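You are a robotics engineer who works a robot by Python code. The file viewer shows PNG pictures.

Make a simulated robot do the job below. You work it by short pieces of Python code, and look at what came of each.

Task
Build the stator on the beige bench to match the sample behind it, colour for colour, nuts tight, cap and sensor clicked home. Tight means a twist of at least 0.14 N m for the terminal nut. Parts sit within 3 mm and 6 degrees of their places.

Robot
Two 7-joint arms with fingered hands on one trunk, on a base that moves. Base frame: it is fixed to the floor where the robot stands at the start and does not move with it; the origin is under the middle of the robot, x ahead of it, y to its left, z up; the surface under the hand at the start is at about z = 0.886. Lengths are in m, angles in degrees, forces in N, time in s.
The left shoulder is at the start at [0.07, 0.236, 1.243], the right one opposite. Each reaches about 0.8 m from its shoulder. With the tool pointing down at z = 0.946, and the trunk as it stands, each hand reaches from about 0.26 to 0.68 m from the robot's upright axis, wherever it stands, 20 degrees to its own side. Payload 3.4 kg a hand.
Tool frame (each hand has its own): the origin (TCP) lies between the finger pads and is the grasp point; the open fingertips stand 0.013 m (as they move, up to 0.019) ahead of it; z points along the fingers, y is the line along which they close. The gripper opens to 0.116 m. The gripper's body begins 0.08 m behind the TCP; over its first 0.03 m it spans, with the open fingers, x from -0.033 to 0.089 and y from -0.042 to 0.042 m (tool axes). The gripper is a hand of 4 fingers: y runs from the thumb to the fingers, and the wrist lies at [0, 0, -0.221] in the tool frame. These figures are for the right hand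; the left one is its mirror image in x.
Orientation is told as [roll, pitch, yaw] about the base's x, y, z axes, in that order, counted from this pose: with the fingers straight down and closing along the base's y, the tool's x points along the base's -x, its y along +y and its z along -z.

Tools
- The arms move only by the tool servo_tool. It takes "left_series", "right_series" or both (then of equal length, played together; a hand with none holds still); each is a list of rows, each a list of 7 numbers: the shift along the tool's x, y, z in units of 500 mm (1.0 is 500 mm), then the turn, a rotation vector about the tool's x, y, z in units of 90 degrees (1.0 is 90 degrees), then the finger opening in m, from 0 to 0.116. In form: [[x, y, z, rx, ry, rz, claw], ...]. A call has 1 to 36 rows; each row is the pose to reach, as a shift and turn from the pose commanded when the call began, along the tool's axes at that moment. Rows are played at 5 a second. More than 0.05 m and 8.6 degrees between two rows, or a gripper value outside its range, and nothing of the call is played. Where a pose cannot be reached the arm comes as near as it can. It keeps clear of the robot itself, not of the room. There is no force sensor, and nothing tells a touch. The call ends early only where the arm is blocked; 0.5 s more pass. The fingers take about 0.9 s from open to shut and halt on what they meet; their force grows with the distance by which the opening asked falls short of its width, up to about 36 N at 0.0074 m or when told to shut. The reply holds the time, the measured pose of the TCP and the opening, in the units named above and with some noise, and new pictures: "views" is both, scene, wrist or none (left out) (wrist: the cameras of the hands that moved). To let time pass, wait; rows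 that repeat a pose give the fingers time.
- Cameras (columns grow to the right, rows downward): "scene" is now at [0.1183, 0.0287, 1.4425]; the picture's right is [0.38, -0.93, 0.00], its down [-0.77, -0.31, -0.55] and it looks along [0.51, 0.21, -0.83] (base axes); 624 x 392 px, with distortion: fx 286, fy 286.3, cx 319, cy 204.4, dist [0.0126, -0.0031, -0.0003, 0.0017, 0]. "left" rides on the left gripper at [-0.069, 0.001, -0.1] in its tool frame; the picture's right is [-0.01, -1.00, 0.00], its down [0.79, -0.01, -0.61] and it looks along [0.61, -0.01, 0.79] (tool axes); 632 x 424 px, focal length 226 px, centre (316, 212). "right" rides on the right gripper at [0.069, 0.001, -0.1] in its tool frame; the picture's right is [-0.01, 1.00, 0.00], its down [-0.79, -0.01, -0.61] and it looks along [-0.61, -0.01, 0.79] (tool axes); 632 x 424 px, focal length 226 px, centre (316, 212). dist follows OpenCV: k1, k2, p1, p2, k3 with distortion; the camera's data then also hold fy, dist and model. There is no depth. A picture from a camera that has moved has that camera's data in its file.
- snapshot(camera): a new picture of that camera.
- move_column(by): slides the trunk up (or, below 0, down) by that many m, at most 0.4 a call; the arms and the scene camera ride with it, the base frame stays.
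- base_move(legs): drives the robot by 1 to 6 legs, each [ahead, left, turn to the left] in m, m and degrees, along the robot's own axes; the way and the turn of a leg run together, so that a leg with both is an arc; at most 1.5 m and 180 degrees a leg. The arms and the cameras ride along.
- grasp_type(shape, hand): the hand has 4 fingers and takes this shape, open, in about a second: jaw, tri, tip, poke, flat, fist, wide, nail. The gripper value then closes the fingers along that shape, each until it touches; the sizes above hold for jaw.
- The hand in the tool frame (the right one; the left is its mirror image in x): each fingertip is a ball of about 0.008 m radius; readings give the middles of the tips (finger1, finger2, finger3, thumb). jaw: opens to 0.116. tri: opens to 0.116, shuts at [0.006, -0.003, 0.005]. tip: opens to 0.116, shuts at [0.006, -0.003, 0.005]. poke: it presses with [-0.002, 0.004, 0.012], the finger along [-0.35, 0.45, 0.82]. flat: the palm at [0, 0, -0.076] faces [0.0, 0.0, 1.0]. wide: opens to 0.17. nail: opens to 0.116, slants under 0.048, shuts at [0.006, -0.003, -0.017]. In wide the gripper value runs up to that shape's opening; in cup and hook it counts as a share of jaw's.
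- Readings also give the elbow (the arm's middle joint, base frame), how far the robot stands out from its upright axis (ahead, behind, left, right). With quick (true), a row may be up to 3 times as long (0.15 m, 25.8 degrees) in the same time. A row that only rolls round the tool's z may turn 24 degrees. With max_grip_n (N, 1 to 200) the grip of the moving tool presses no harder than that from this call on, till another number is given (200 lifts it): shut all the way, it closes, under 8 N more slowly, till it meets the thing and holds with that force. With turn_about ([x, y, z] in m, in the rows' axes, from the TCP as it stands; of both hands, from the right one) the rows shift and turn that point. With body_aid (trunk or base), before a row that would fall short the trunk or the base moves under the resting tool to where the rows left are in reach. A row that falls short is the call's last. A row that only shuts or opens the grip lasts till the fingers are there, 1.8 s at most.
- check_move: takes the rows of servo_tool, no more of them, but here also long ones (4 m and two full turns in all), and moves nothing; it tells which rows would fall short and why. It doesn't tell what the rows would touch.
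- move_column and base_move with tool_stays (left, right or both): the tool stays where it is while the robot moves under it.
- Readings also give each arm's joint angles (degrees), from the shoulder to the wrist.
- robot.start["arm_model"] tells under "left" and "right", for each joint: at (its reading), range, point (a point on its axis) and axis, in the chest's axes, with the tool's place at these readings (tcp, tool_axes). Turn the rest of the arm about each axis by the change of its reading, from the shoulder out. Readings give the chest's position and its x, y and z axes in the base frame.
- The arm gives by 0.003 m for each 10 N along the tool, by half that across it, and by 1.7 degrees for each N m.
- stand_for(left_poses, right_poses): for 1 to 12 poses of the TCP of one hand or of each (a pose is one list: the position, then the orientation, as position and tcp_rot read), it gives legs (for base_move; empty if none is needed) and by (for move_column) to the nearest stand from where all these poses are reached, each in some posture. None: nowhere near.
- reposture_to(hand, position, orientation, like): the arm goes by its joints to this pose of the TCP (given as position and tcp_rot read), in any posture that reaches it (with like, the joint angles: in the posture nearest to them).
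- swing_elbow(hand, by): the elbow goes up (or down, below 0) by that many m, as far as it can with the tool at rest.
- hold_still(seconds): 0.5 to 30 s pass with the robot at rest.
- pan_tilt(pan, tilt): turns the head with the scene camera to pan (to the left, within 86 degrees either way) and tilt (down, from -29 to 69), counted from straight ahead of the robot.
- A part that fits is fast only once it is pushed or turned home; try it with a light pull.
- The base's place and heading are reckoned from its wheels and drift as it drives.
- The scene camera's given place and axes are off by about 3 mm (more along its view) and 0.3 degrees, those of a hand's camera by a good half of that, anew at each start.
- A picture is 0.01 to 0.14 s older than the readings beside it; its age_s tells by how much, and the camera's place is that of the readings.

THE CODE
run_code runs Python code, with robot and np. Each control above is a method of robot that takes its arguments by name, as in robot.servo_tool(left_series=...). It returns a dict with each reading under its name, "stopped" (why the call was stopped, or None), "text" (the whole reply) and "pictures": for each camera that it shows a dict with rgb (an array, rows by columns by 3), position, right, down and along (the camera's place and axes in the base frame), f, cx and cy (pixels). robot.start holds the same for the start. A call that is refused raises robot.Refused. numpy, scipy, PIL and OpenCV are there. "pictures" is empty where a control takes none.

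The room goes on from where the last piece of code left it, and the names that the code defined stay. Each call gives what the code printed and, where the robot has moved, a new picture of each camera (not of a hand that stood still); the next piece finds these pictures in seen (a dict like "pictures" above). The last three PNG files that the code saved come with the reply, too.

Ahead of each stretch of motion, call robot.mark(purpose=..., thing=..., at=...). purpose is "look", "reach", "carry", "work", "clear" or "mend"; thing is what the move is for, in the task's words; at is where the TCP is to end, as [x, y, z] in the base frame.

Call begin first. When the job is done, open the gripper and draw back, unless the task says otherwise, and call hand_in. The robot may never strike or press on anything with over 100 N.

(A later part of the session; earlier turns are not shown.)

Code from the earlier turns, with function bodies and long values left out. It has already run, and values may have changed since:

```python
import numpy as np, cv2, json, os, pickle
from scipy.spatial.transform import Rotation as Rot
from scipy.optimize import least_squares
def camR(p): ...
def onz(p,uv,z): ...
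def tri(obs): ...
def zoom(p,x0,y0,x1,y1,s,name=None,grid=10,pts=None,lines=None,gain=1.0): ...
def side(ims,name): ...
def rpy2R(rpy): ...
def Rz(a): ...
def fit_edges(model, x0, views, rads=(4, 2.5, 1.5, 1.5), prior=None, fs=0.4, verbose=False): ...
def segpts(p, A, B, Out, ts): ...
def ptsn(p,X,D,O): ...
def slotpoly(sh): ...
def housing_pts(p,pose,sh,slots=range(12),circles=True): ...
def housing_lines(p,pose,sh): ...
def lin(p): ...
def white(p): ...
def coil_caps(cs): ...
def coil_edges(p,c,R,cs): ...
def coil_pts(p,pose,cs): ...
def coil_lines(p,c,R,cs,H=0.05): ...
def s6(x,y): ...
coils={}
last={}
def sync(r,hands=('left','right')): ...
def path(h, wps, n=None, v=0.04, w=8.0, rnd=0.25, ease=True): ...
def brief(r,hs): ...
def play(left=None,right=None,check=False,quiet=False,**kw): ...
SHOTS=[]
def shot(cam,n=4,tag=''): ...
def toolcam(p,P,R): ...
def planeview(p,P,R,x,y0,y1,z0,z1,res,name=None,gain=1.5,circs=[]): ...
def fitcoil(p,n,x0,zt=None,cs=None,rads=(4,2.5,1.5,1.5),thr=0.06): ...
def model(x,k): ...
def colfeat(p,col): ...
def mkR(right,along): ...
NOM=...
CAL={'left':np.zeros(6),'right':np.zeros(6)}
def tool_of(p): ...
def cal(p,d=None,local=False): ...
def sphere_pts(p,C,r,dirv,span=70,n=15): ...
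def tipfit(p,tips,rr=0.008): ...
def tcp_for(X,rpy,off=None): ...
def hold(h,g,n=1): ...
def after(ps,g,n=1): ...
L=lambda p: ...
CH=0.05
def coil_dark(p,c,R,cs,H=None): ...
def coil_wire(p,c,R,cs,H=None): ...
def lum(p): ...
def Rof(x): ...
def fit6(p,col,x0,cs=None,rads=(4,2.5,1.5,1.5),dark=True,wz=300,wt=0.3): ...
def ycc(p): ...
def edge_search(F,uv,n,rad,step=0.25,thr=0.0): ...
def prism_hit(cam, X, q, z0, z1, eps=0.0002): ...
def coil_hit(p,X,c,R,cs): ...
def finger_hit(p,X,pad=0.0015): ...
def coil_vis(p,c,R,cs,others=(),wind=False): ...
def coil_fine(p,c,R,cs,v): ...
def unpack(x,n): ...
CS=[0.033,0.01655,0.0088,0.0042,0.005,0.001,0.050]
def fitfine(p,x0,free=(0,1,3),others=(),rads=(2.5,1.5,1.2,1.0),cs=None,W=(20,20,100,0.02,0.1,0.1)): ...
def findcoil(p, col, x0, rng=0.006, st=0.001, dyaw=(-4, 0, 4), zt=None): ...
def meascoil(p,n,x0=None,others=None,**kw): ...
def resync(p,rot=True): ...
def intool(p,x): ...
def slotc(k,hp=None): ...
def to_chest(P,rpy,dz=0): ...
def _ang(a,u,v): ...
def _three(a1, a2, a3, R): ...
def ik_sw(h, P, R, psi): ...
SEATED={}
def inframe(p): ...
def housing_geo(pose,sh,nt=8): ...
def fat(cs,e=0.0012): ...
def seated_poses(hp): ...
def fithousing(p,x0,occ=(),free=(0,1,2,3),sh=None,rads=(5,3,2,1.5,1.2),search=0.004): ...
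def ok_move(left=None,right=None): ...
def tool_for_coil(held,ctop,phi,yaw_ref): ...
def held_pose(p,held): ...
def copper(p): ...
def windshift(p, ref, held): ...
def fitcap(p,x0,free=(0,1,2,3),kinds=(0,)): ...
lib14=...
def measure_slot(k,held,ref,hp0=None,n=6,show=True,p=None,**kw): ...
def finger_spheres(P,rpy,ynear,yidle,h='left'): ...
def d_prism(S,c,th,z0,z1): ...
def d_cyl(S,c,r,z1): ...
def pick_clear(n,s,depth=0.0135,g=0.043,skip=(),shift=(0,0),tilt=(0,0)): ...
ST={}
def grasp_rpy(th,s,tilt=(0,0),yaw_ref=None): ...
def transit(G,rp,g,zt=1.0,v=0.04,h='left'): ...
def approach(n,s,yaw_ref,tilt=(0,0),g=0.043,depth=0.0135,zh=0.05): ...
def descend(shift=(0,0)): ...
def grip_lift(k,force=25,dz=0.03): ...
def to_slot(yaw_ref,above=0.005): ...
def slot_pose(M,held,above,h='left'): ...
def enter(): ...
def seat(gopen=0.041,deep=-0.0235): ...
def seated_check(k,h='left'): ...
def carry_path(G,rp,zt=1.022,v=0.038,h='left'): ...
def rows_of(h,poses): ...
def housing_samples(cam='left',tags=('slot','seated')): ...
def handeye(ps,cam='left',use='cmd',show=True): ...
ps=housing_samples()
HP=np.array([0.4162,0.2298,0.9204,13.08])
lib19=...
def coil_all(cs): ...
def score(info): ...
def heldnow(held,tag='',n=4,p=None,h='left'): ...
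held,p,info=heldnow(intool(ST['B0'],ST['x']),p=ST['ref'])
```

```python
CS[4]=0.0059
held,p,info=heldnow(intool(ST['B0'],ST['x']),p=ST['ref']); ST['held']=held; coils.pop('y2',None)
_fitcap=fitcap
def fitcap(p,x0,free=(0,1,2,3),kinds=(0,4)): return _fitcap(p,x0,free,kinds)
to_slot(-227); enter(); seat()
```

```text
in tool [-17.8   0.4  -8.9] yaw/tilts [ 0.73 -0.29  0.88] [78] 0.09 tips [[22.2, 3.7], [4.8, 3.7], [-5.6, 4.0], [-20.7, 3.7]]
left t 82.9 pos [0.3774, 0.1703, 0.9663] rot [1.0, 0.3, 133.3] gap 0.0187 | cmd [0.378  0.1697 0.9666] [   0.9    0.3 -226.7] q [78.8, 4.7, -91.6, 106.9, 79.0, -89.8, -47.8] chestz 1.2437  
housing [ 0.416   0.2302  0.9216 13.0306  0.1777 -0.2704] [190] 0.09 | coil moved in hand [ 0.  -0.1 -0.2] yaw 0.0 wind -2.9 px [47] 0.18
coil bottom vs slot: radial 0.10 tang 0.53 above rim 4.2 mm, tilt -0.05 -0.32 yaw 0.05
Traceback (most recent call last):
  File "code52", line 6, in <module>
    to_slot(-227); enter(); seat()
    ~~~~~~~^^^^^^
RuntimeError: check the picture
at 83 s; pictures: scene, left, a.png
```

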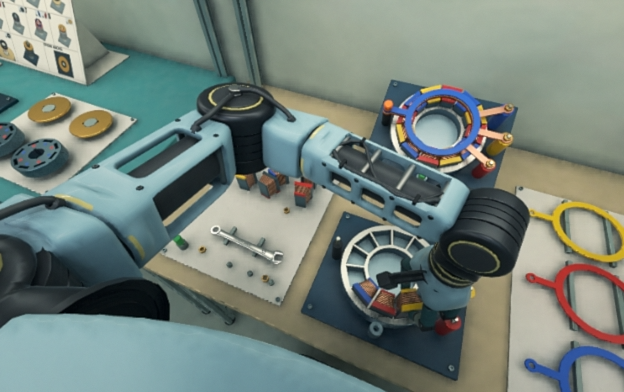

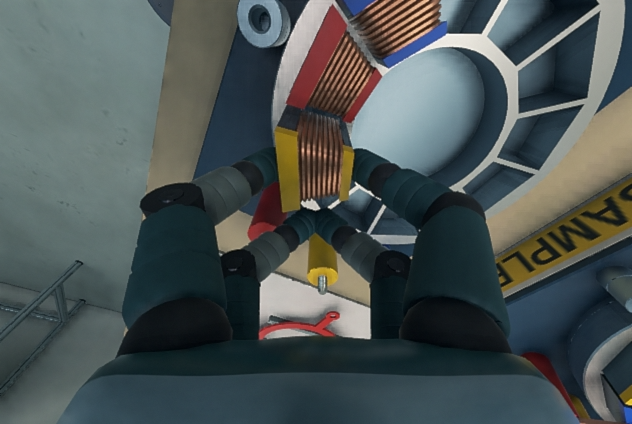

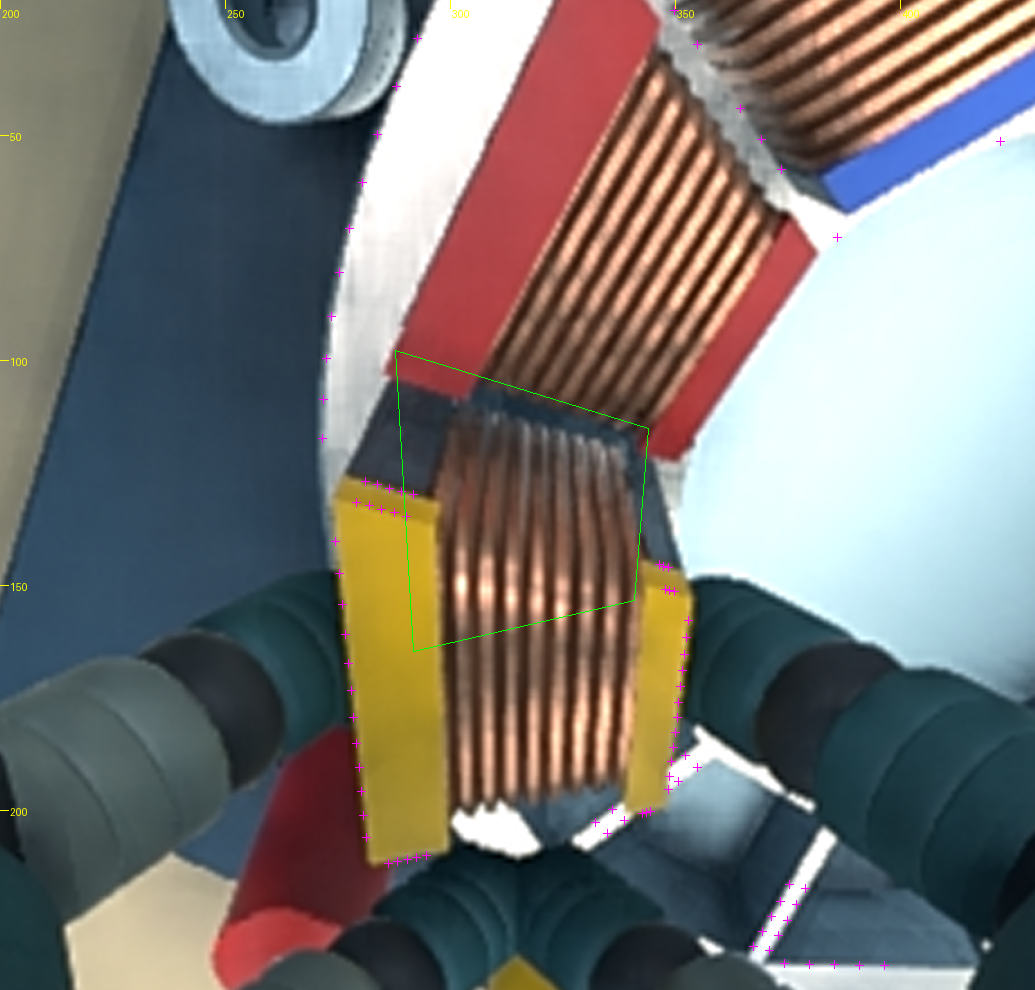

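```python
lib14=lib14.replace("np.abs(dh).max()<0.0012 and abs(ws)<1.5","np.abs(dh).max()<0.001 and abs(dh[0])<0.0006")
_sp=slot_pose; exec(lib14); slot_pose=_sp; open('lib14.py','w').write(lib14)
enter(); seat()
def byhousing(p):
    # the picture with its camera placed from the housing fit (housing at HP)
    t,R,_=p['hp_t']; Rc=R@Rz(HP[3]).T; q=inframe(p); q.update(position=HP[:3]-Rc.T@t,right=Rc[0],down=Rc[1],along=Rc[2]); return q
ps=housing_samples()
v6=[byhousing(p) for p in ps if p['tag']=='seated6'][0]; v7=[byhousing(p) for p in ps if p['tag']=='seated7'][0]; v7h=[byhousing(p) for p in ps if p['tag']=='slot7'][0]; v6h=[byhousing(p) for p in ps if p['tag']=='slot6'][1]
side([zoom(v6,300,240,360,335,7,gain=1.4),zoom(v6h,300,225,360,320,7,gain=1.4),zoom(v7,290,240,350,335,7,gain=1.4)],'a.png')
```

```text
housing [ 0.4162  0.2305  0.9208 12.9947  0.1054 -0.115 ] [180] 0.06 | coil moved in hand [-0.  -0.1 -0.5] yaw -0.0 wind 1.7 px [48] 0.12
coil bottom vs slot: radial 0.10 tang 0.13 above rim -4.0 mm, tilt 0.05 0.16 yaw 0.04
housing [ 0.4162  0.2303  0.9204 12.9833  0.0088  0.0192] [159] 0.1 | coil moved in hand [-0.  -0.1 -0.2] yaw 0.0 wind -6.4 px [48] 0.11
coil bottom vs slot: radial -0.12 tang -0.13 above rim -23.3 mm, tilt 0.02 0.16 yaw 0.01
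seated top vs slot [-0.5 -0.4 26.4] yaw 0.0 [48] 0.09 housing [188] 0.09
at 87 s; pictures: scene, left, b.png, a.png
```

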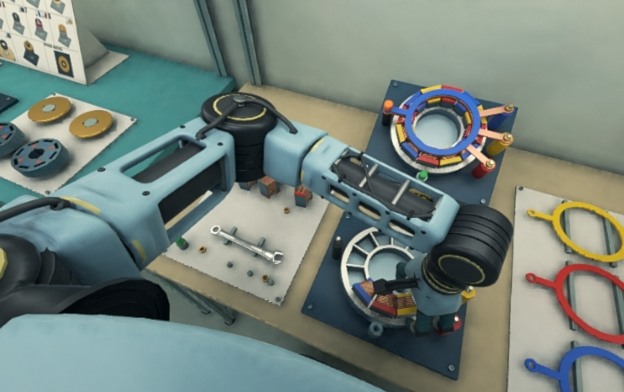

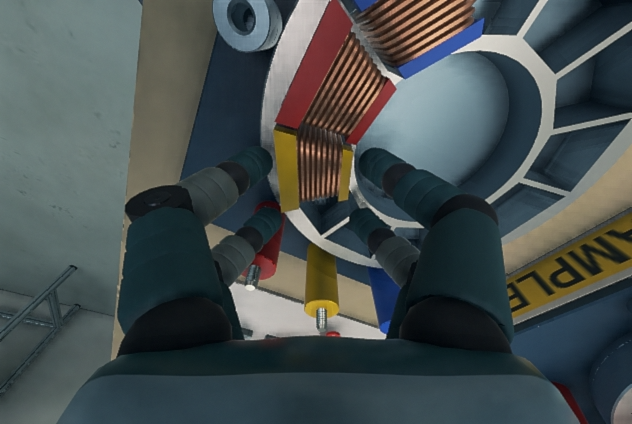

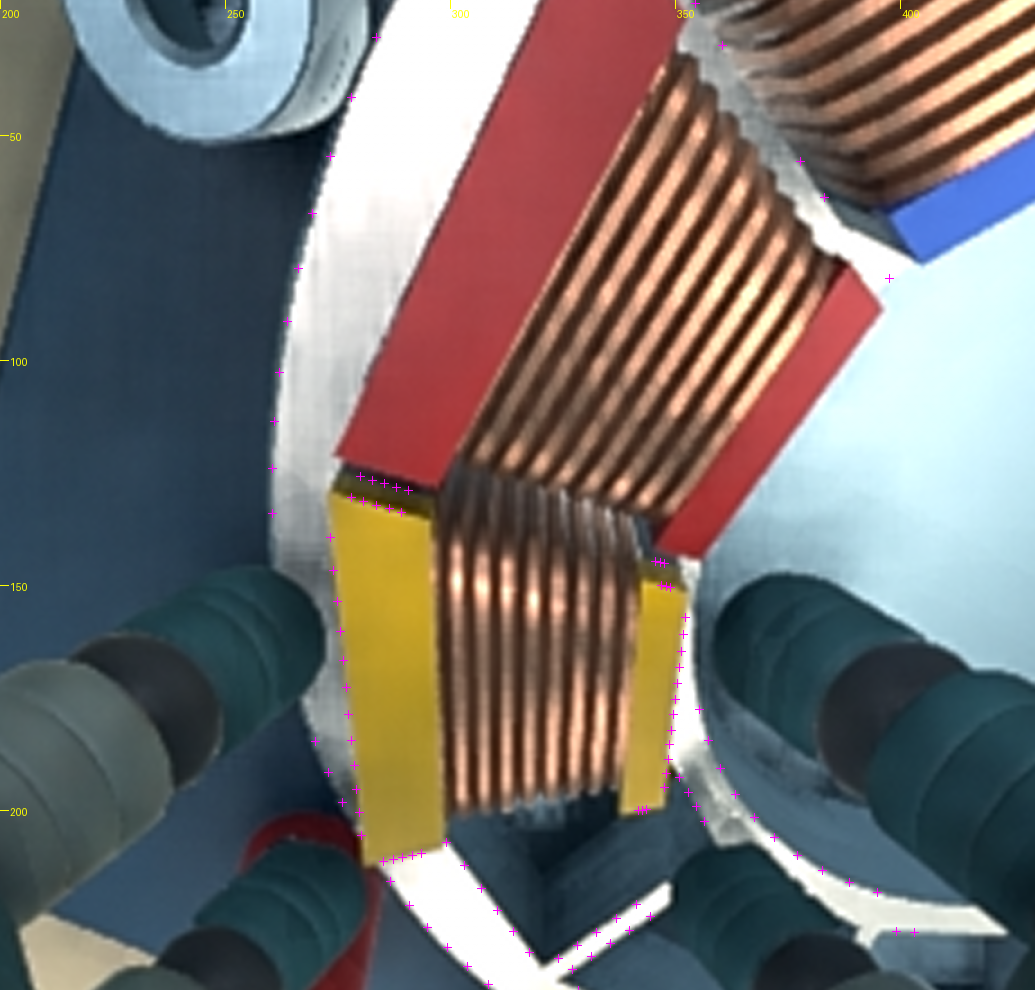

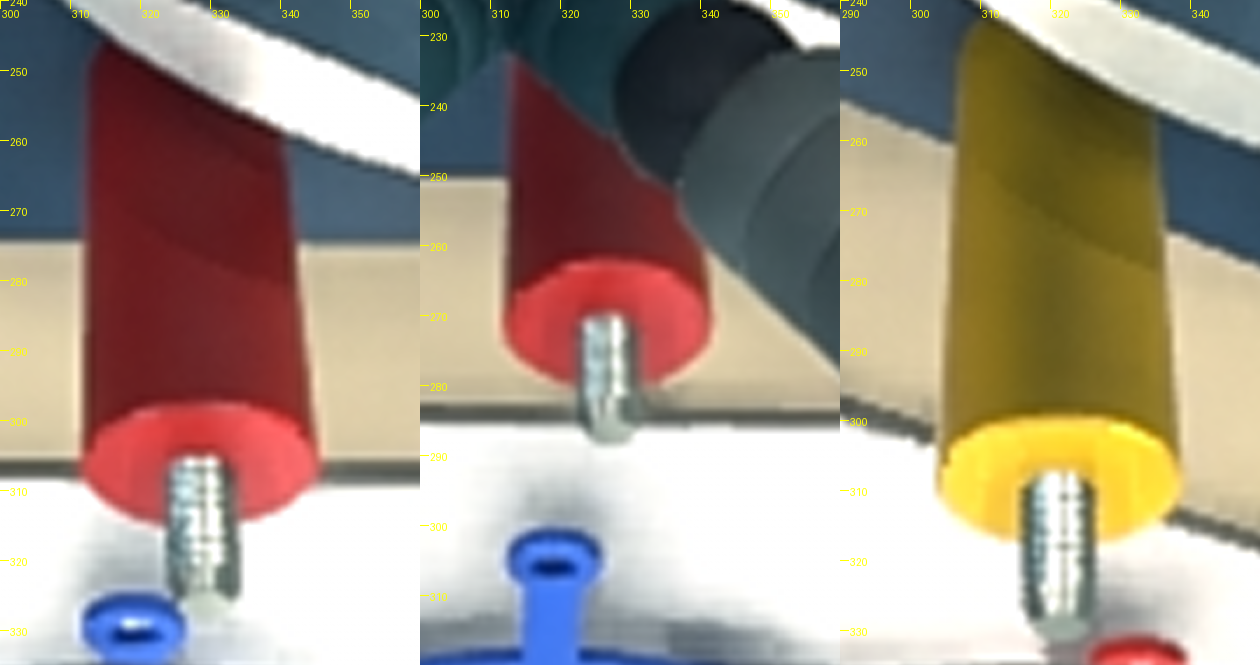

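```python
X,e=tri([(v6,(328.5,306.3)),(v6h,(326.7,271.3))]); print('red top',X,e,np.linalg.norm((X-HP[:3])[:2]),np.degrees(np.arctan2(*(X-HP[:3])[1::-1])))
X,e=tri([(v6,(329.2,326.3)),(v6h,(327.0,285.8)),(v7,(249.5,286.5))]); print('red tip',X,e,np.linalg.norm((X-HP[:3])[:2]))
for nm,p,uv in (('red',v6,(328.5,306.3)),('yel',v7,(321.3,308.7)),('yeltip',v7,(321.2,329.8)),('redtip',v6,(329.2,326.3))):
    for z in np.arange(0.942,0.972,0.002):
        X=onz(p,uv,z)[0]-HP[:3]; 
        if abs(np.hypot(*X[:2])-0.123)<0.0015: print(nm,round(z,4),round(np.hypot(*X[:2]),4),round(np.degrees(np.arctan2(X[1],X[0]))%360,1), 'r',17/225.5*((X+HP[:3]-p['position'])@p['along']))
def pol(r,a,z): return np.r_[HP[:2]+r*np.array([np.cos(np.radians(a)),np.sin(np.radians(a))]),z]
POSTS={'r':pol(0.123,255.08,0.9465),'y':pol(0.123,283.08,0.950),'b':pol(0.123,311.08,0.9535),'k':pol(0.114,103.08,0.9465)}
def place_clear(k,s,tilt=(0,0),depth=0.0135,g=0.038,up=0.0,nb=()):
    c,phi=slotc(k); rp=grasp_rpy(phi,s,tilt); G=tcp_for(c+[0,0,0.026-depth+up],rp); out=[]
    for S in (finger_spheres(G,rp,0.023,0.006),finger_spheres(G,rp,g/2+0.008,g/2+0.008)):
        d=[min(d_cyl(S,q,0.012 if n!='k' else 0.009,q[2]),d_cyl(S,q,0.004,q[2]+(0.014 if n!='k' else 0.022))) for n,q in POSTS.items()]
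        d2=min([d_prism(S,*slotc(j),0.89,0.9465) for j in nb]+[9]); rr=np.linalg.norm(S[:,:2]-HP[:2],axis=1); d3=(np.hypot(np.maximum(0,np.maximum(0.047-rr,rr-0.0975)),S[:,2]-0.9204)-S[:,3]).min()
        out.append(np.round(np.array([min(d),d2,d3])*1000,1).tolist())
    return out
for k in (8,9,10):
    for t in (0,-8,-12): print(k,t,place_clear(k,1,(t,0),0.012,nb=[k-1]))
print('k4',place_clear(4,-1,nb=[5]),'k2',place_clear(2,1,nb=[1]),'k11',place_clear(11,1,nb=[10]))
for t in ((0,0),(0,-25),(10,-25),(15,-25),(12,-30),(12,25)): print(3,t,place_clear(3,-1,t,0.011,nb=[2,4]))
```

```text
red top [0.3843 0.1084 0.945 ] [[0.0, -0.0], [-0.0, 0.0]] 0.1254806490940068 -104.7054215571616
red tip [0.3834 0.1112 0.9613] [[-0.0, -0.2], [-0.1, 0.2], [0.2, -0.1]] 0.12309030596536535
red 0.946 0.1239 254.9 r 0.012874922806536914
yel 0.95 0.1242 283.0 r 0.012515321539373335
yeltip 0.966 0.1227 282.5 r 0.01147670028869057
redtip 0.962 0.122 254.2 r 0.01181533390943532
8 0 [[3.0, 8.4, 6.0], [0.1, 10.0, 6.0]]
8 -8 [[6.9, 8.3, 2.8], [3.8, 9.9, 2.3]]
8 -12 [[8.5, 8.2, 1.3], [4.7, 9.8, 0.4]]
9 0 [[1.0, 8.4, 6.0], [-1.9, 10.0, 6.0]]
9 -8 [[5.3, 8.3, 2.8], [0.7, 9.9, 2.3]]
9 -12 [[7.3, 8.2, 1.3], [1.7, 9.8, 0.4]]
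10 0 [[-0.5, 8.4, 6.0], [-3.0, 10.0, 6.0]]
10 -8 [[4.3, 8.3, 2.8], [1.6, 9.9, 2.3]]
10 -12 [[6.6, 8.2, 1.3], [3.6, 9.8, 0.4]]
k4 [[5.0, 8.5, 4.5], [1.7, 10.3, 4.5]] k2 [[5.0, 8.4, 4.5], [1.8, 10.0, 4.5]] k11 [[43.2, 8.4, 4.5], [43.2, 10.0, 4.5]]
3 (0, 0) [[-7.9, -8.5, 7.0], [-9.0, -8.3, 7.0]]
3 (0, -25) [[-1.4, -9.6, -7.1], [-4.0, -8.3, -7.1]]
3 (10, -25) [[2.9, -9.3, -8.0], [-0.2, -8.0, -7.3]]
3 (15, -25) [[4.6, -9.3, -7.8], [1.5, -8.0, -7.2]]
3 (12, -30) [[3.9, -9.3, -7.8], [0.7, -7.0, -8.6]]
3 (12, 25) [[3.9, -4.4, 2.5], [0.6, -8.0, 2.6]]
at 87 s; pictures: none, as the robot has not moved
```

```python
print(pick_clear('b4',1,0.012,tilt=(-8,0)))
approach('b4',1,-83,tilt=(-8,0),depth=0.012); descend(); grip_lift(8); to_slot(-197); enter(); seat(gopen=0.0385)
```

```text
[('y3', np.float64(-0.8)), ('b2', np.float64(38.3))]
left t 91.9 pos [0.5792, 0.5093, 0.9799] rot [7.9, 0.2, -83.0] gap 0.0427 | cmd [0.5791 0.5091 0.9798] [  8.   0. -83.] q [77.9, 39.5, -79.7, 81.5, 75.7, -84.5, 34.8] chestz 1.242  
b4 seen [0.5814 0.4902 0.9359 7.0807] map [0.5819 0.4907 7.    ] [77] 0.08
pinch vs coil top (radial, tang, z) [ -0.4   0.1 -12.6] [60] 0.06
left t 97.3 pos [0.5769, 0.508, 0.9581] rot [7.9, 0.3, -83.1] gap 0.0189 | cmd [0.5786 0.5086 0.9589] [  8.    0.  -82.9] q [75.0, 39.3, -79.4, 81.3, 73.6, -82.7, 34.9] chestz 1.242  
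lifted b4 in tool [-18.5   2.1  -8.5] yaw/tilts [ 7.07 -0.18 -0.49] [69] 0.07 tips [[22.4, 3.8], [4.6, 4.0], [-4.6, 3.7], [-20.0, 2.9]]
left t 102.4 pos [0.4123, 0.1605, 0.9678] rot [7.3, 0.3, 163.0] gap 0.019 | cmd [0.4141 0.1591 0.9668] [   7.5    0.2 -196.9] q [76.9, 5.9, -88.7, 100.3, 80.2, -85.5, -26.5] chestz 1.2432  
housing [ 0.4164  0.2299  0.9211 13.1991 -0.0289 -0.0123] [181] 0.08 | coil moved in hand [-0.2 -0.3 -0.2] yaw 0.4 wind -4.0 px [41] 0.17
coil bottom vs slot: radial 0.17 tang -0.26 above rim 4.3 mm, tilt -0.02 0.02 yaw -0.12
housing [ 0.4163  0.2291  0.9194 13.3197 -0.1215  0.0248] [171] 0.07 | coil moved in hand [-0.2 -0.3 -0.2] yaw 0.4 wind 1.1 px [43] 0.12
coil bottom vs slot: radial -0.80 tang -0.35 above rim -2.9 mm, tilt 0.01 0.10 yaw -0.12
housing [ 0.416   0.2296  0.9188 12.9879 -0.2758 -0.0654] [138] 0.11 | coil moved in hand [ 0.1 -0.2 -0. ] yaw -0.1 wind -6.5 px [38] 0.15
coil bottom vs slot: radial -0.02 tang 0.62 above rim -23.1 mm, tilt -0.13 0.12 yaw 0.33
seated top vs slot [ 0.4  0.2 26.6] yaw 0.1 [39] 0.14 housing [159] 0.1
at 106 s; pictures: scene, left, a.png, b.png
```

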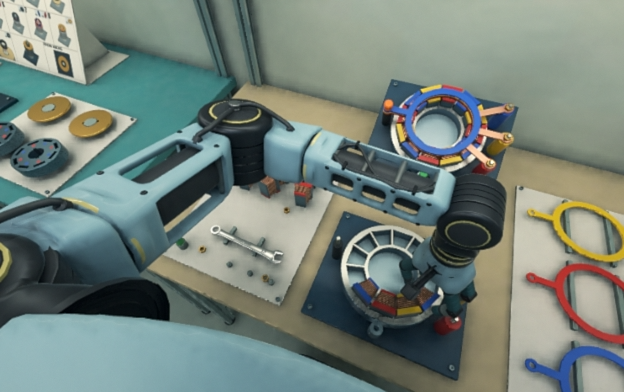

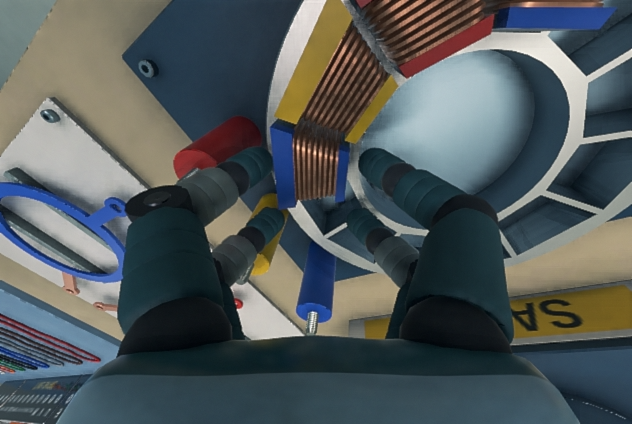

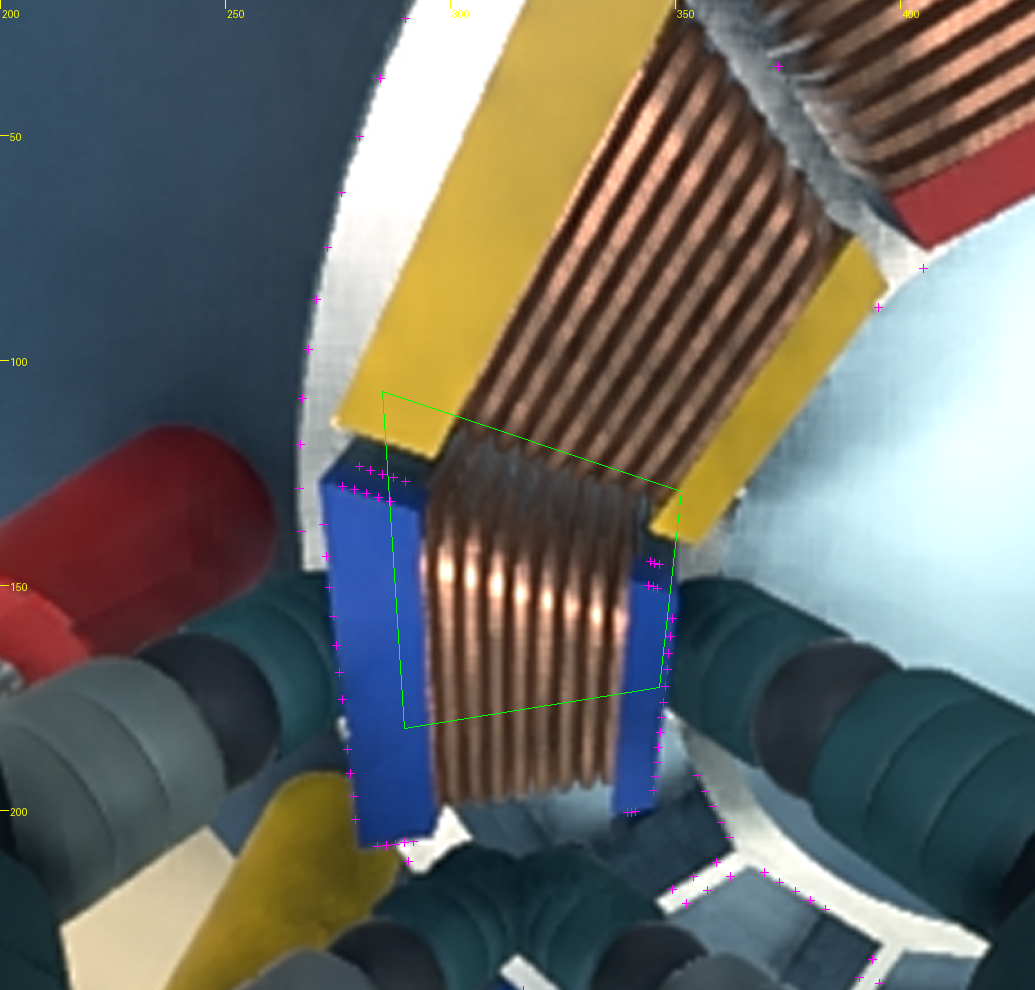

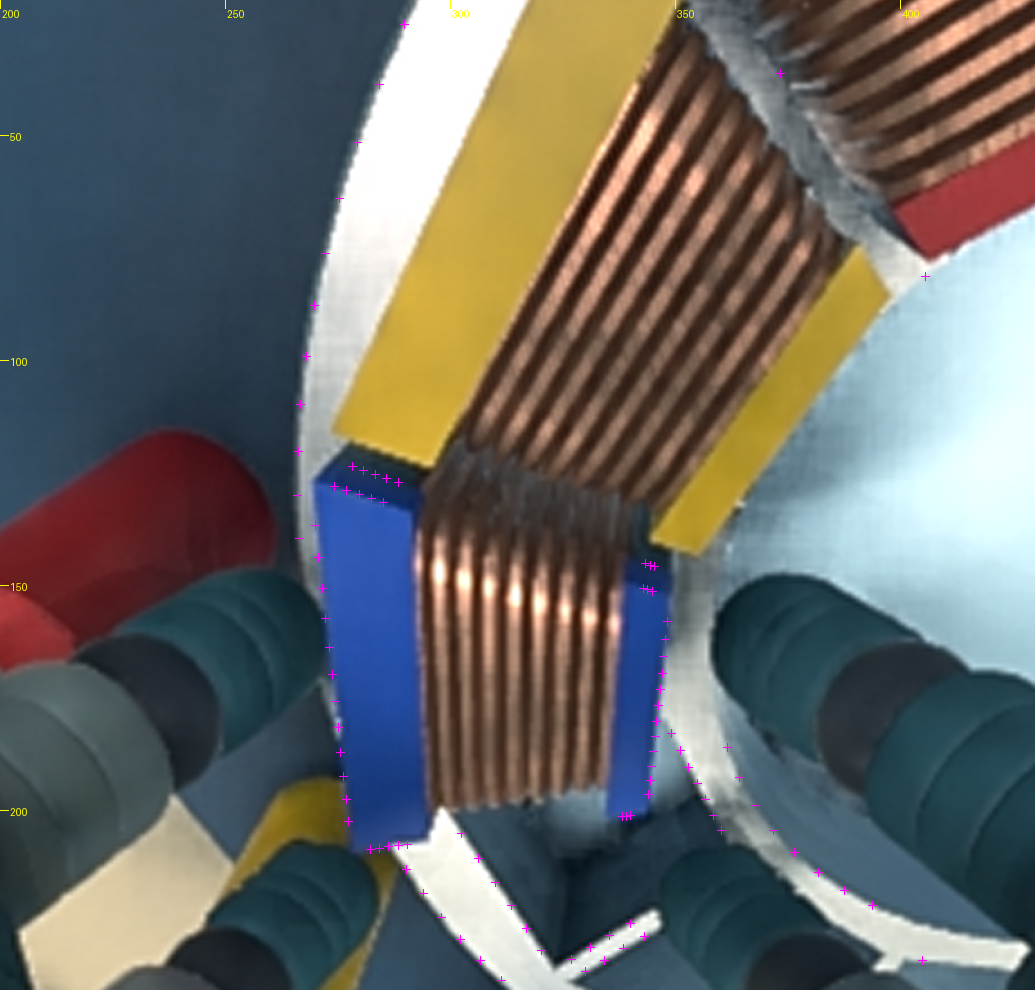

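```python
print(pick_clear('y3',-1))
assert pick_clear('y3',-1)[0][1]>2
approach('y3',-1,-166); descend(); grip_lift(4); to_slot(-137); enter(); seat(gopen=0.039)
```

```text
[('b2', np.float64(11.4)), ('r3', np.float64(29.1))]
left t 109.4 pos [0.5324, 0.5032, 0.979] rot [0.0, -0.2, -165.7] gap 0.0424 | cmd [0.5331 0.5013 0.9783] [   0.     0.  -165.6] q [79.2, 42.4, -82.4, 86.4, 82.1, -89.9, -45.5] chestz 1.2436  
y3 seen [  0.5143   0.4951   0.937  104.715 ] map [  0.515    0.4969 104.4   ] [77] 0.13
pinch vs coil top (radial, tang, z) [ -0.3  -0.2 -13.2] [80] 0.13
left t 114.1 pos [0.5328, 0.501, 0.9579] rot [-0.1, -0.2, -165.3] gap 0.0207 | cmd [0.5324 0.4996 0.9585] [   0.     0.  -165.3] q [78.2, 42.2, -84.2, 86.3, 81.3, -87.3, -44.7] chestz 1.2432  
lifted y3 in tool [-18.8   0.5  -9.2] yaw/tilts [104.36  -0.36  -1.06] [78] 0.09 tips [[21.7, 3.7], [3.5, 2.2], [-5.8, 1.5], [-21.0, 3.3]]
left t 117.4 pos [0.382, 0.2958, 0.9662] rot [1.0, -0.4, -136.6] gap 0.0208 | cmd [0.3823 0.2935 0.9661] [   1.1   -0.4 -136.6] q [77.6, 31.3, -89.2, 123.5, 77.6, -90.0, 32.0] chestz 1.242  
housing [ 0.4166  0.2278  0.9202 13.0822  0.0107 -0.0307] [173] 0.09 | coil moved in hand [-0.1  0.1 -0.5] yaw -0.0 wind -1.5 px [47] 0.1
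coil bottom vs slot: radial 1.74 tang -1.12 above rim 5.2 mm, tilt 0.03 -0.01 yaw -0.00
housing [ 0.4161  0.2284  0.9202 13.0995  0.1097 -0.1275] [163] 0.09 | coil moved in hand [-0.1  0.1 -0.5] yaw -0.0 wind 3.5 px [48] 0.12
coil bottom vs slot: radial -0.79 tang 0.03 above rim -4.5 mm, tilt 0.14 0.01 yaw -0.02
housing [ 0.4162  0.2287  0.9197 13.1303  0.2422 -0.2097] [141] 0.08 | coil moved in hand [-0.  0. -0.] yaw -0.1 wind -6.8 px [46] 0.12
coil bottom vs slot: radial -0.55 tang 0.25 above rim -23.1 mm, tilt 0.15 0.04 yaw -0.03
seated top vs slot [-0.4  0.3 26.5] yaw 0.1 [48] 0.09 housing [164] 0.09
at 121 s; pictures: scene, left, a.png, b.png
```

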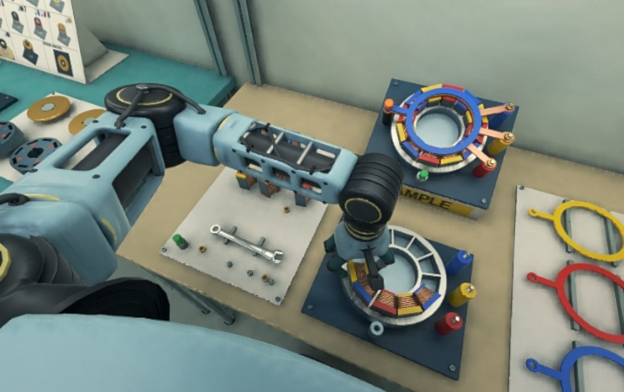

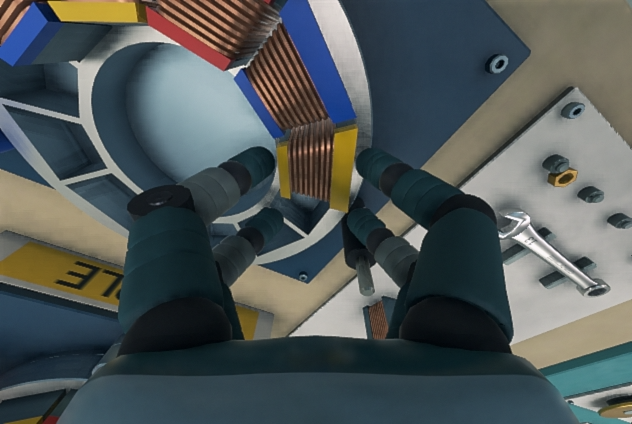

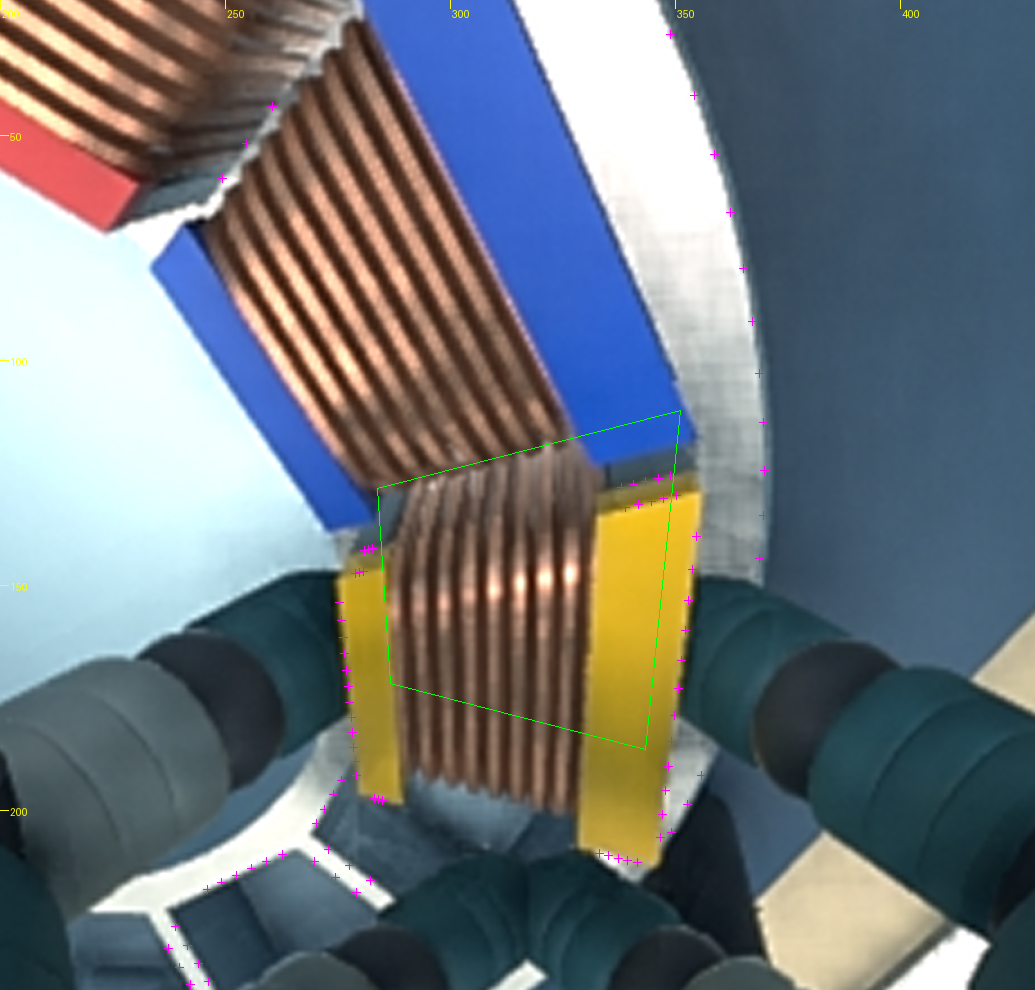

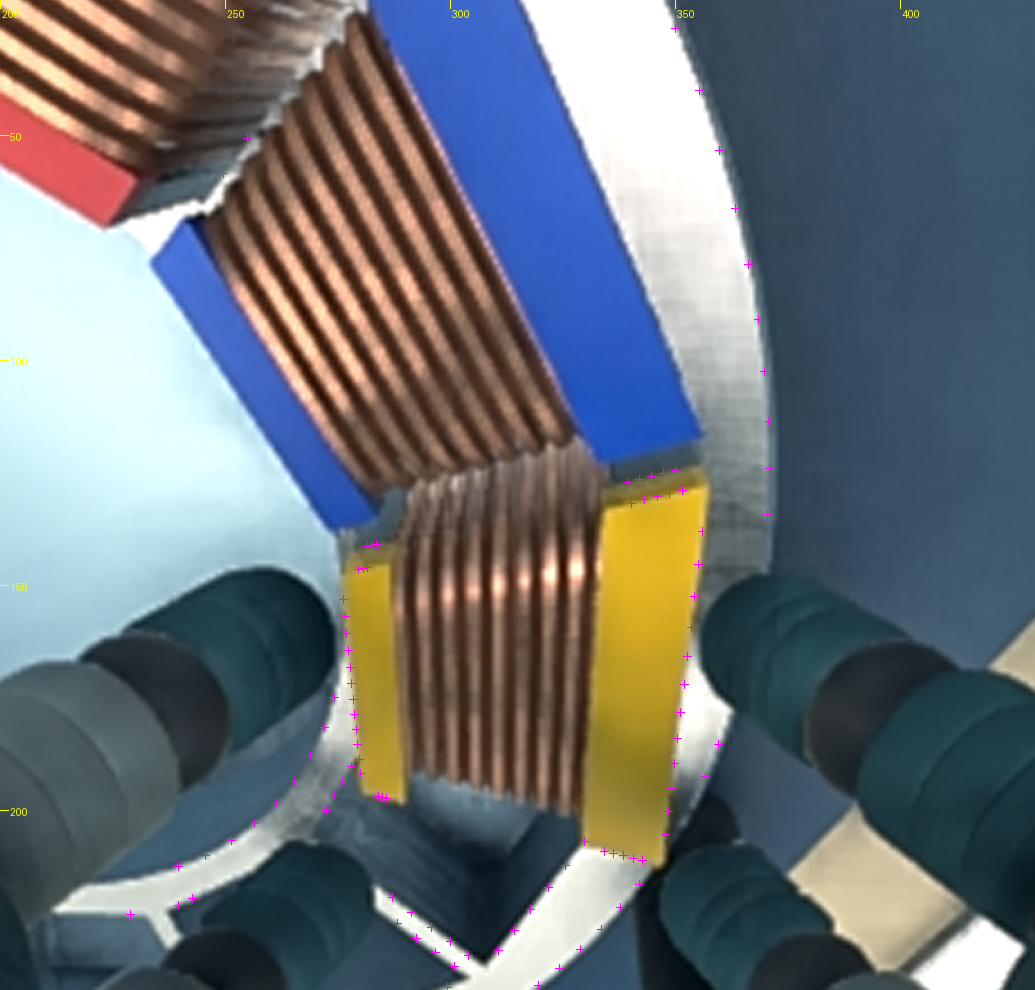

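```python
for t in ((10,0),(15,0),(8,20),(10,20),(10,25),(12,20),(8,30)):
    for up in (0,0.004):
        print(t,up,place_clear(3,-1,t,0.012,up=up,nb=[4]),pick_clear('r3',-1,0.012,tilt=t)[0])
for t in ((-8,0),(-10,0),(-12,0),(-14,0)):
    for sh in (0,-0.0015): print('r4',t,sh,pick_clear('r4',1,0.0115,g=0.039,tilt=t,shift=(sh,0)),place_clear(9,1,t,0.0115,up=0.002,nb=[8]))
```

```text
(10, 0) 0 [[-0.2, 8.4, 2.0], [-2.5, 10.0, 1.3]] ('b2', np.float64(37.2))
(10, 0) 0.004 [[1.1, 8.4, 6.0], [-1.4, 10.0, 5.3]] ('b2', np.float64(37.2))
(15, 0) 0 [[3.8, 8.2, -0.0], [0.7, 9.8, -1.0]] ('b2', np.float64(38.0))
(15, 0) 0.004 [[4.7, 8.2, 4.0], [1.5, 9.8, 3.0]] ('b2', np.float64(38.0))
(8, 20) 0 [[1.8, 8.8, 2.9], [-1.2, 11.1, 3.3]] ('b2', np.float64(28.7))
(8, 20) 0.004 [[2.9, 8.8, 6.8], [-0.3, 11.1, 7.1]] ('b2', np.float64(28.7))
(10, 20) 0 [[2.6, 9.2, 2.1], [-0.3, 11.4, 2.5]] ('b2', np.float64(29.1))
(10, 20) 0.004 [[3.5, 9.2, 6.1], [0.5, 11.4, 6.2]] ('b2', np.float64(29.1))
(10, 25) 0 [[2.8, 9.0, 2.2], [-0.0, 11.5, 2.6]] ('b2', np.float64(26.3))
(10, 25) 0.004 [[3.6, 9.0, 6.2], [0.6, 11.5, 6.3]] ('b2', np.float64(26.3))
(12, 20) 0 [[3.4, 9.5, 1.3], [0.2, 11.6, 1.6]] ('b2', np.float64(29.5))
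(12, 20) 0.004 [[4.2, 9.5, 5.3], [0.9, 11.6, 5.3]] ('b2', np.float64(29.5))
(8, 30) 0 [[2.4, 8.3, 3.0], [-0.5, 10.9, 3.5]] ('b2', np.float64(22.9))
(8, 30) 0.004 [[3.2, 8.3, 7.0], [-0.1, 10.9, 7.3]] ('b2', np.float64(22.9))
r4 (-8, 0) 0 [('b3', np.float64(-1.4)), ('b2', np.float64(7.5))] [[6.2, 8.3, 5.3], [1.2, 9.9, 4.8]]
r4 (-8, 0) -0.0015 [('b3', np.float64(0.0)), ('b2', np.float64(7.4))] [[6.2, 8.3, 5.3], [1.2, 9.9, 4.8]]
r4 (-10, 0) 0 [('b3', np.float64(-0.9)), ('b2', np.float64(7.3))] [[7.2, 8.2, 4.5], [1.6, 9.8, 3.8]]
r4 (-10, 0) -0.0015 [('b3', np.float64(0.6)), ('b2', np.float64(7.2))] [[7.2, 8.2, 4.5], [1.6, 9.8, 3.8]]
r4 (-12, 0) 0 [('b3', np.float64(-0.1)), ('b2', np.float64(7.1))] [[7.9, 8.2, 3.8], [2.0, 9.8, 2.9]]
r4 (-12, 0) -0.0015 [('b3', np.float64(1.3)), ('b2', np.float64(7.0))] [[7.9, 8.2, 3.8], [2.0, 9.8, 2.9]]
r4 (-14, 0) 0 [('b3', np.float64(0.7)), ('b2', np.float64(6.8))] [[8.8, 8.1, 3.0], [2.4, 9.7, 2.0]]
r4 (-14, 0) -0.0015 [('b3', np.float64(2.1)), ('b2', np.float64(6.7))] [[8.8, 8.1, 3.0], [2.4, 9.7, 2.0]]
at 121 s; pictures: none, as the robot has not moved
```

```python
print(place_clear(3,-1,(14,0),0.0135,up=0.004,nb=[4]))
approach('r3',-1,-249,tilt=(14,0),depth=0.0135,g=0.044); descend(); grip_lift(3); to_slot(-167); enter(); seat(gopen=0.0385,deep=-0.020)
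```

```text
[[3.5, 8.3, 2.9], [0.9, 9.8, 1.9]]
left t 125.5 pos [0.4663, 0.4631, 0.9781] rot [-13.9, 0.0, 111.2] gap 0.0439 | cmd [0.4662 0.463  0.9781] [ -14.     0.  -248.8] q [82.5, 55.2, -91.6, 120.1, 68.7, -81.4, -105.4] chestz 1.2461  
r3 seen [ 0.4596  0.4802  0.9369 21.146 ] map [ 0.4608  0.4808 21.2   ] [95] 0.11
pinch vs coil top (radial, tang, z) [ -1.4   0.3 -12.6] [88] 0.1
left t 130.4 pos [0.4652, 0.4634, 0.9584] rot [-14.0, 0.3, 111.2] gap 0.0191 | cmd [0.465  0.4623 0.9582] [ -14.     0.  -248.9] q [81.3, 55.0, -94.0, 119.7, 66.3, -78.8, -104.5] chestz 1.2464  
lifted r3 in tool [-18.2  -2.1  -7.5] yaw/tilts [21.09  0.29 -5.85] [77] 0.09 tips [[21.4, 5.7], [5.8, 4.3], [-3.4, 4.3], [-22.6, 3.3]]
left t 134.3 pos [0.4199, 0.3021, 0.9691] rot [-8.4, 0.4, -167.1] gap 0.0192 | cmd [0.4185 0.3005 0.9678] [  -8.2    0.3 -166.9] q [80.6, 22.2, -91.0, 110.4, 79.4, -97.1, -2.1] chestz 1.2428  
housing [ 0.4156  0.2277  0.9203 13.2026 -0.4037 -0.031 ] [141] 0.13 | coil moved in hand [-0.2  0.2 -0.8] yaw -0.6 wind -1.4 px [44] 0.17
coil bottom vs slot: radial 1.93 tang -1.18 above rim 5.6 mm, tilt -0.06 -0.40 yaw -0.12
housing [ 0.4155  0.2283  0.9201 12.8852 -0.0101 -0.1763] [129] 0.13 | coil moved in hand [-0.2  0.1 -0.4] yaw -0.8 wind -0.1 px [40] 0.3
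coil bottom vs slot: radial -1.00 tang 0.41 above rim -4.6 mm, tilt 0.23 0.35 yaw 0.32
housing [ 0.4154  0.2296  0.9199 13.0656 -0.0208  0.0045] [126] 0.08 | coil moved in hand [-0.2  0.1 -0.7] yaw -0.3 wind -6.7 px [46] 0.32
coil bottom vs slot: radial -1.62 tang 0.10 above rim -19.9 mm, tilt -0.18 0.03 yaw -0.18
seated top vs slot [-0.1  0.2 26. ] yaw 0.0 [46] 0.16 housing [155] 0.1
at 138 s; pictures: scene, left, a.png, b.png
```

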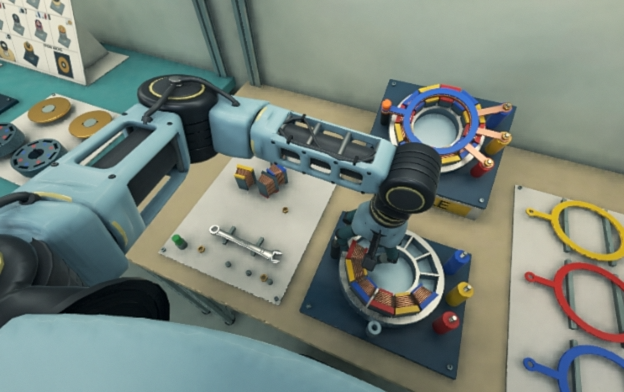

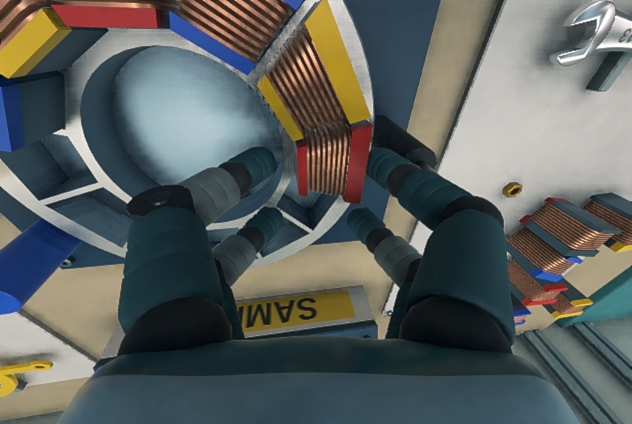

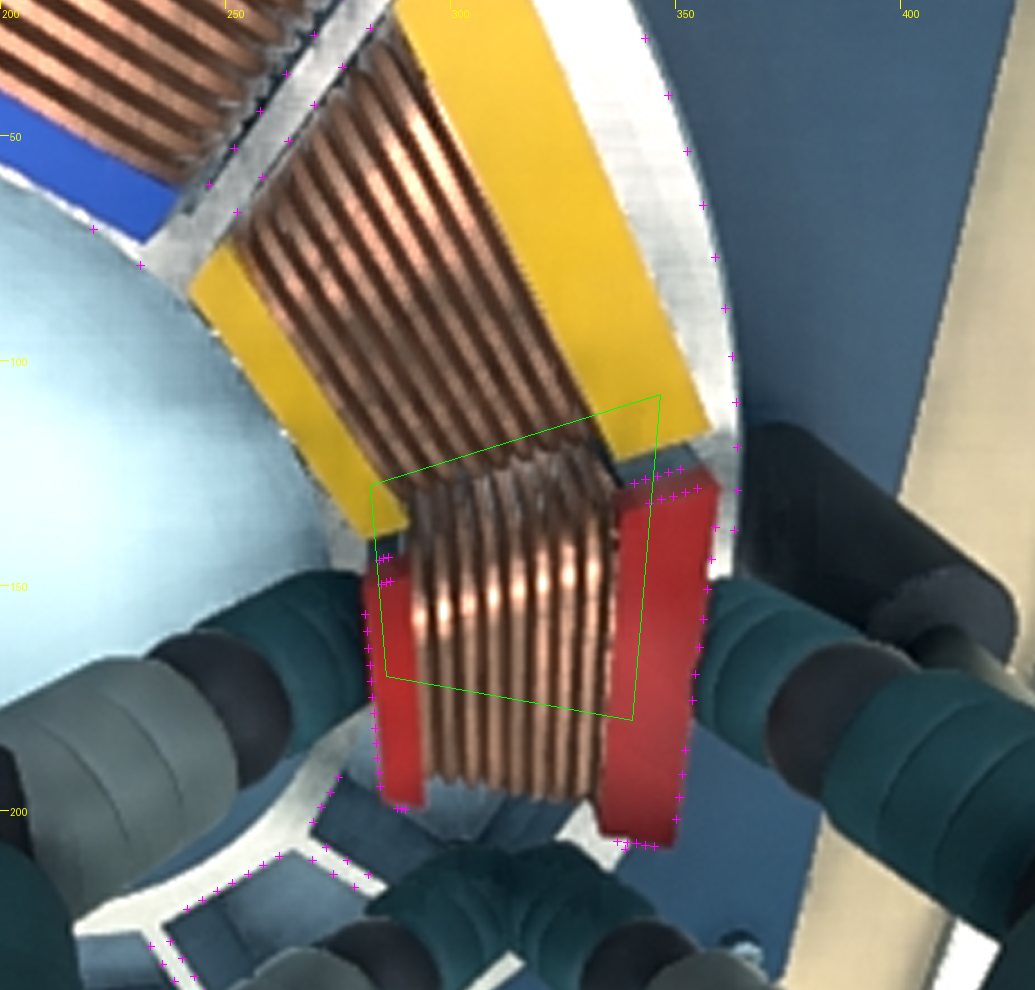

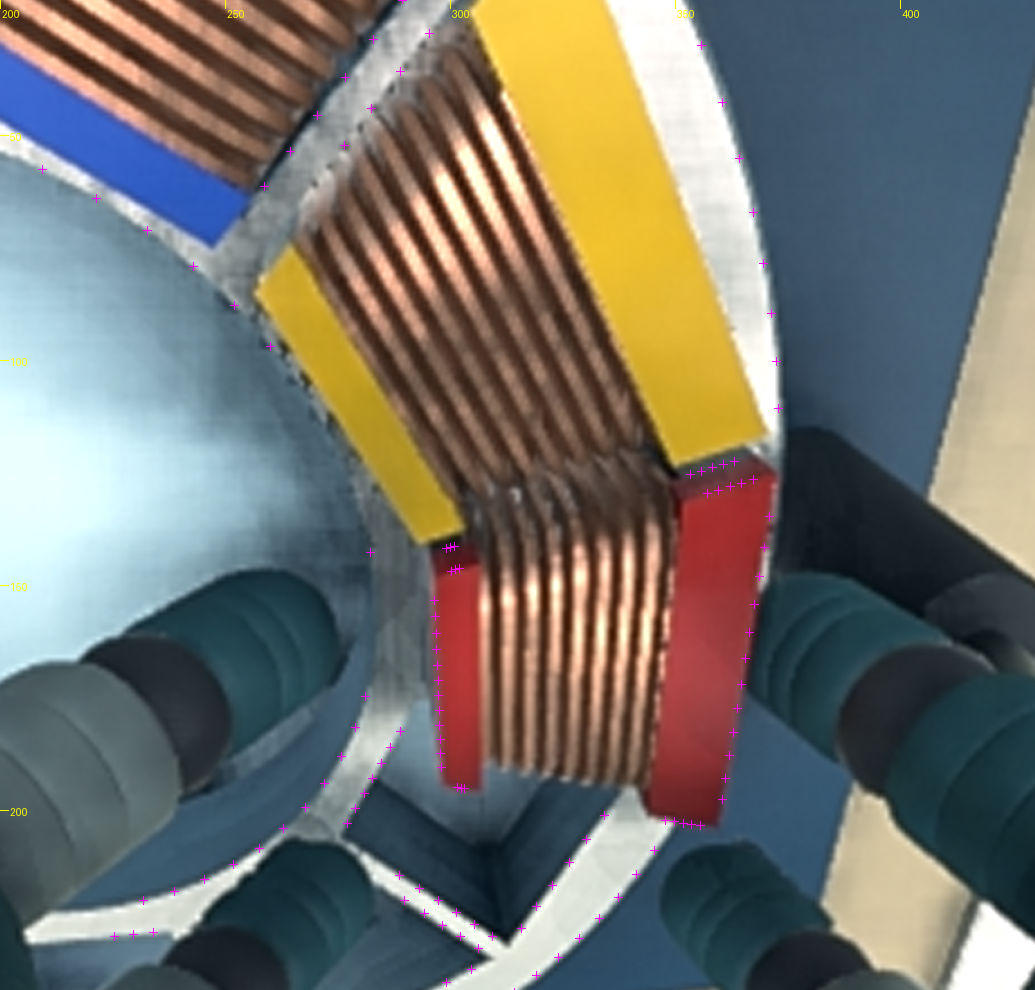

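```python
brief(last,['left']); print(last['left_fingertips'],last['chest position'],last['chest axes'])
play(path('left',[dict(dP=[0,0,0.028],v=0.007)]))
ST['M3']['hp'][:3]=HP[:3]; seated_check(3); print(last['left_fingertips'],last['chest position'])
```

```text
left t 138.1 pos [0.4195, 0.2925, 0.9423] rot [-8.4, 0.7, -166.8] gap 0.043 | cmd [0.418  0.2986 0.9424] [  -8.1    0.5 -167.1] q [78.2, 21.3, -93.2, 109.1, 76.1, -94.7, -1.5] chestz 1.2439  
[[-0.0191, 0.0287, 0.004], [0.0188, 0.0266, 0.005], [0.0184, -0.0275, 0.0048], [-0.0192, -0.0316, 0.0057]] [0.0702, 0.1687, 1.2439] [[0.9728, 0.2314, -0.0024], [-0.2314, 0.9728, 0.0051], [0.0035, -0.0044, 1.0]]
left t 139.8 pos [0.4177, 0.2959, 0.9716] rot [-7.9, 0.6, -166.7] gap 0.048 | cmd [0.418  0.2986 0.9704] [  -8.1    0.5 -167.1] q [80.2, 22.1, -90.3, 110.8, 79.2, -97.3, -1.3] chestz 1.2435  
seated top vs slot [-0.4  0.  25.1] yaw -0.1 [44] 0.11 housing [167] 0.16
[[-0.0191, 0.0287, 0.004], [0.0188, 0.0266, 0.005], [0.0184, -0.0275, 0.0048], [-0.0194, -0.0365, 0.0055]] [0.0704, 0.1716, 1.2435]
at 142 s; pictures: scene, left, b.png
```

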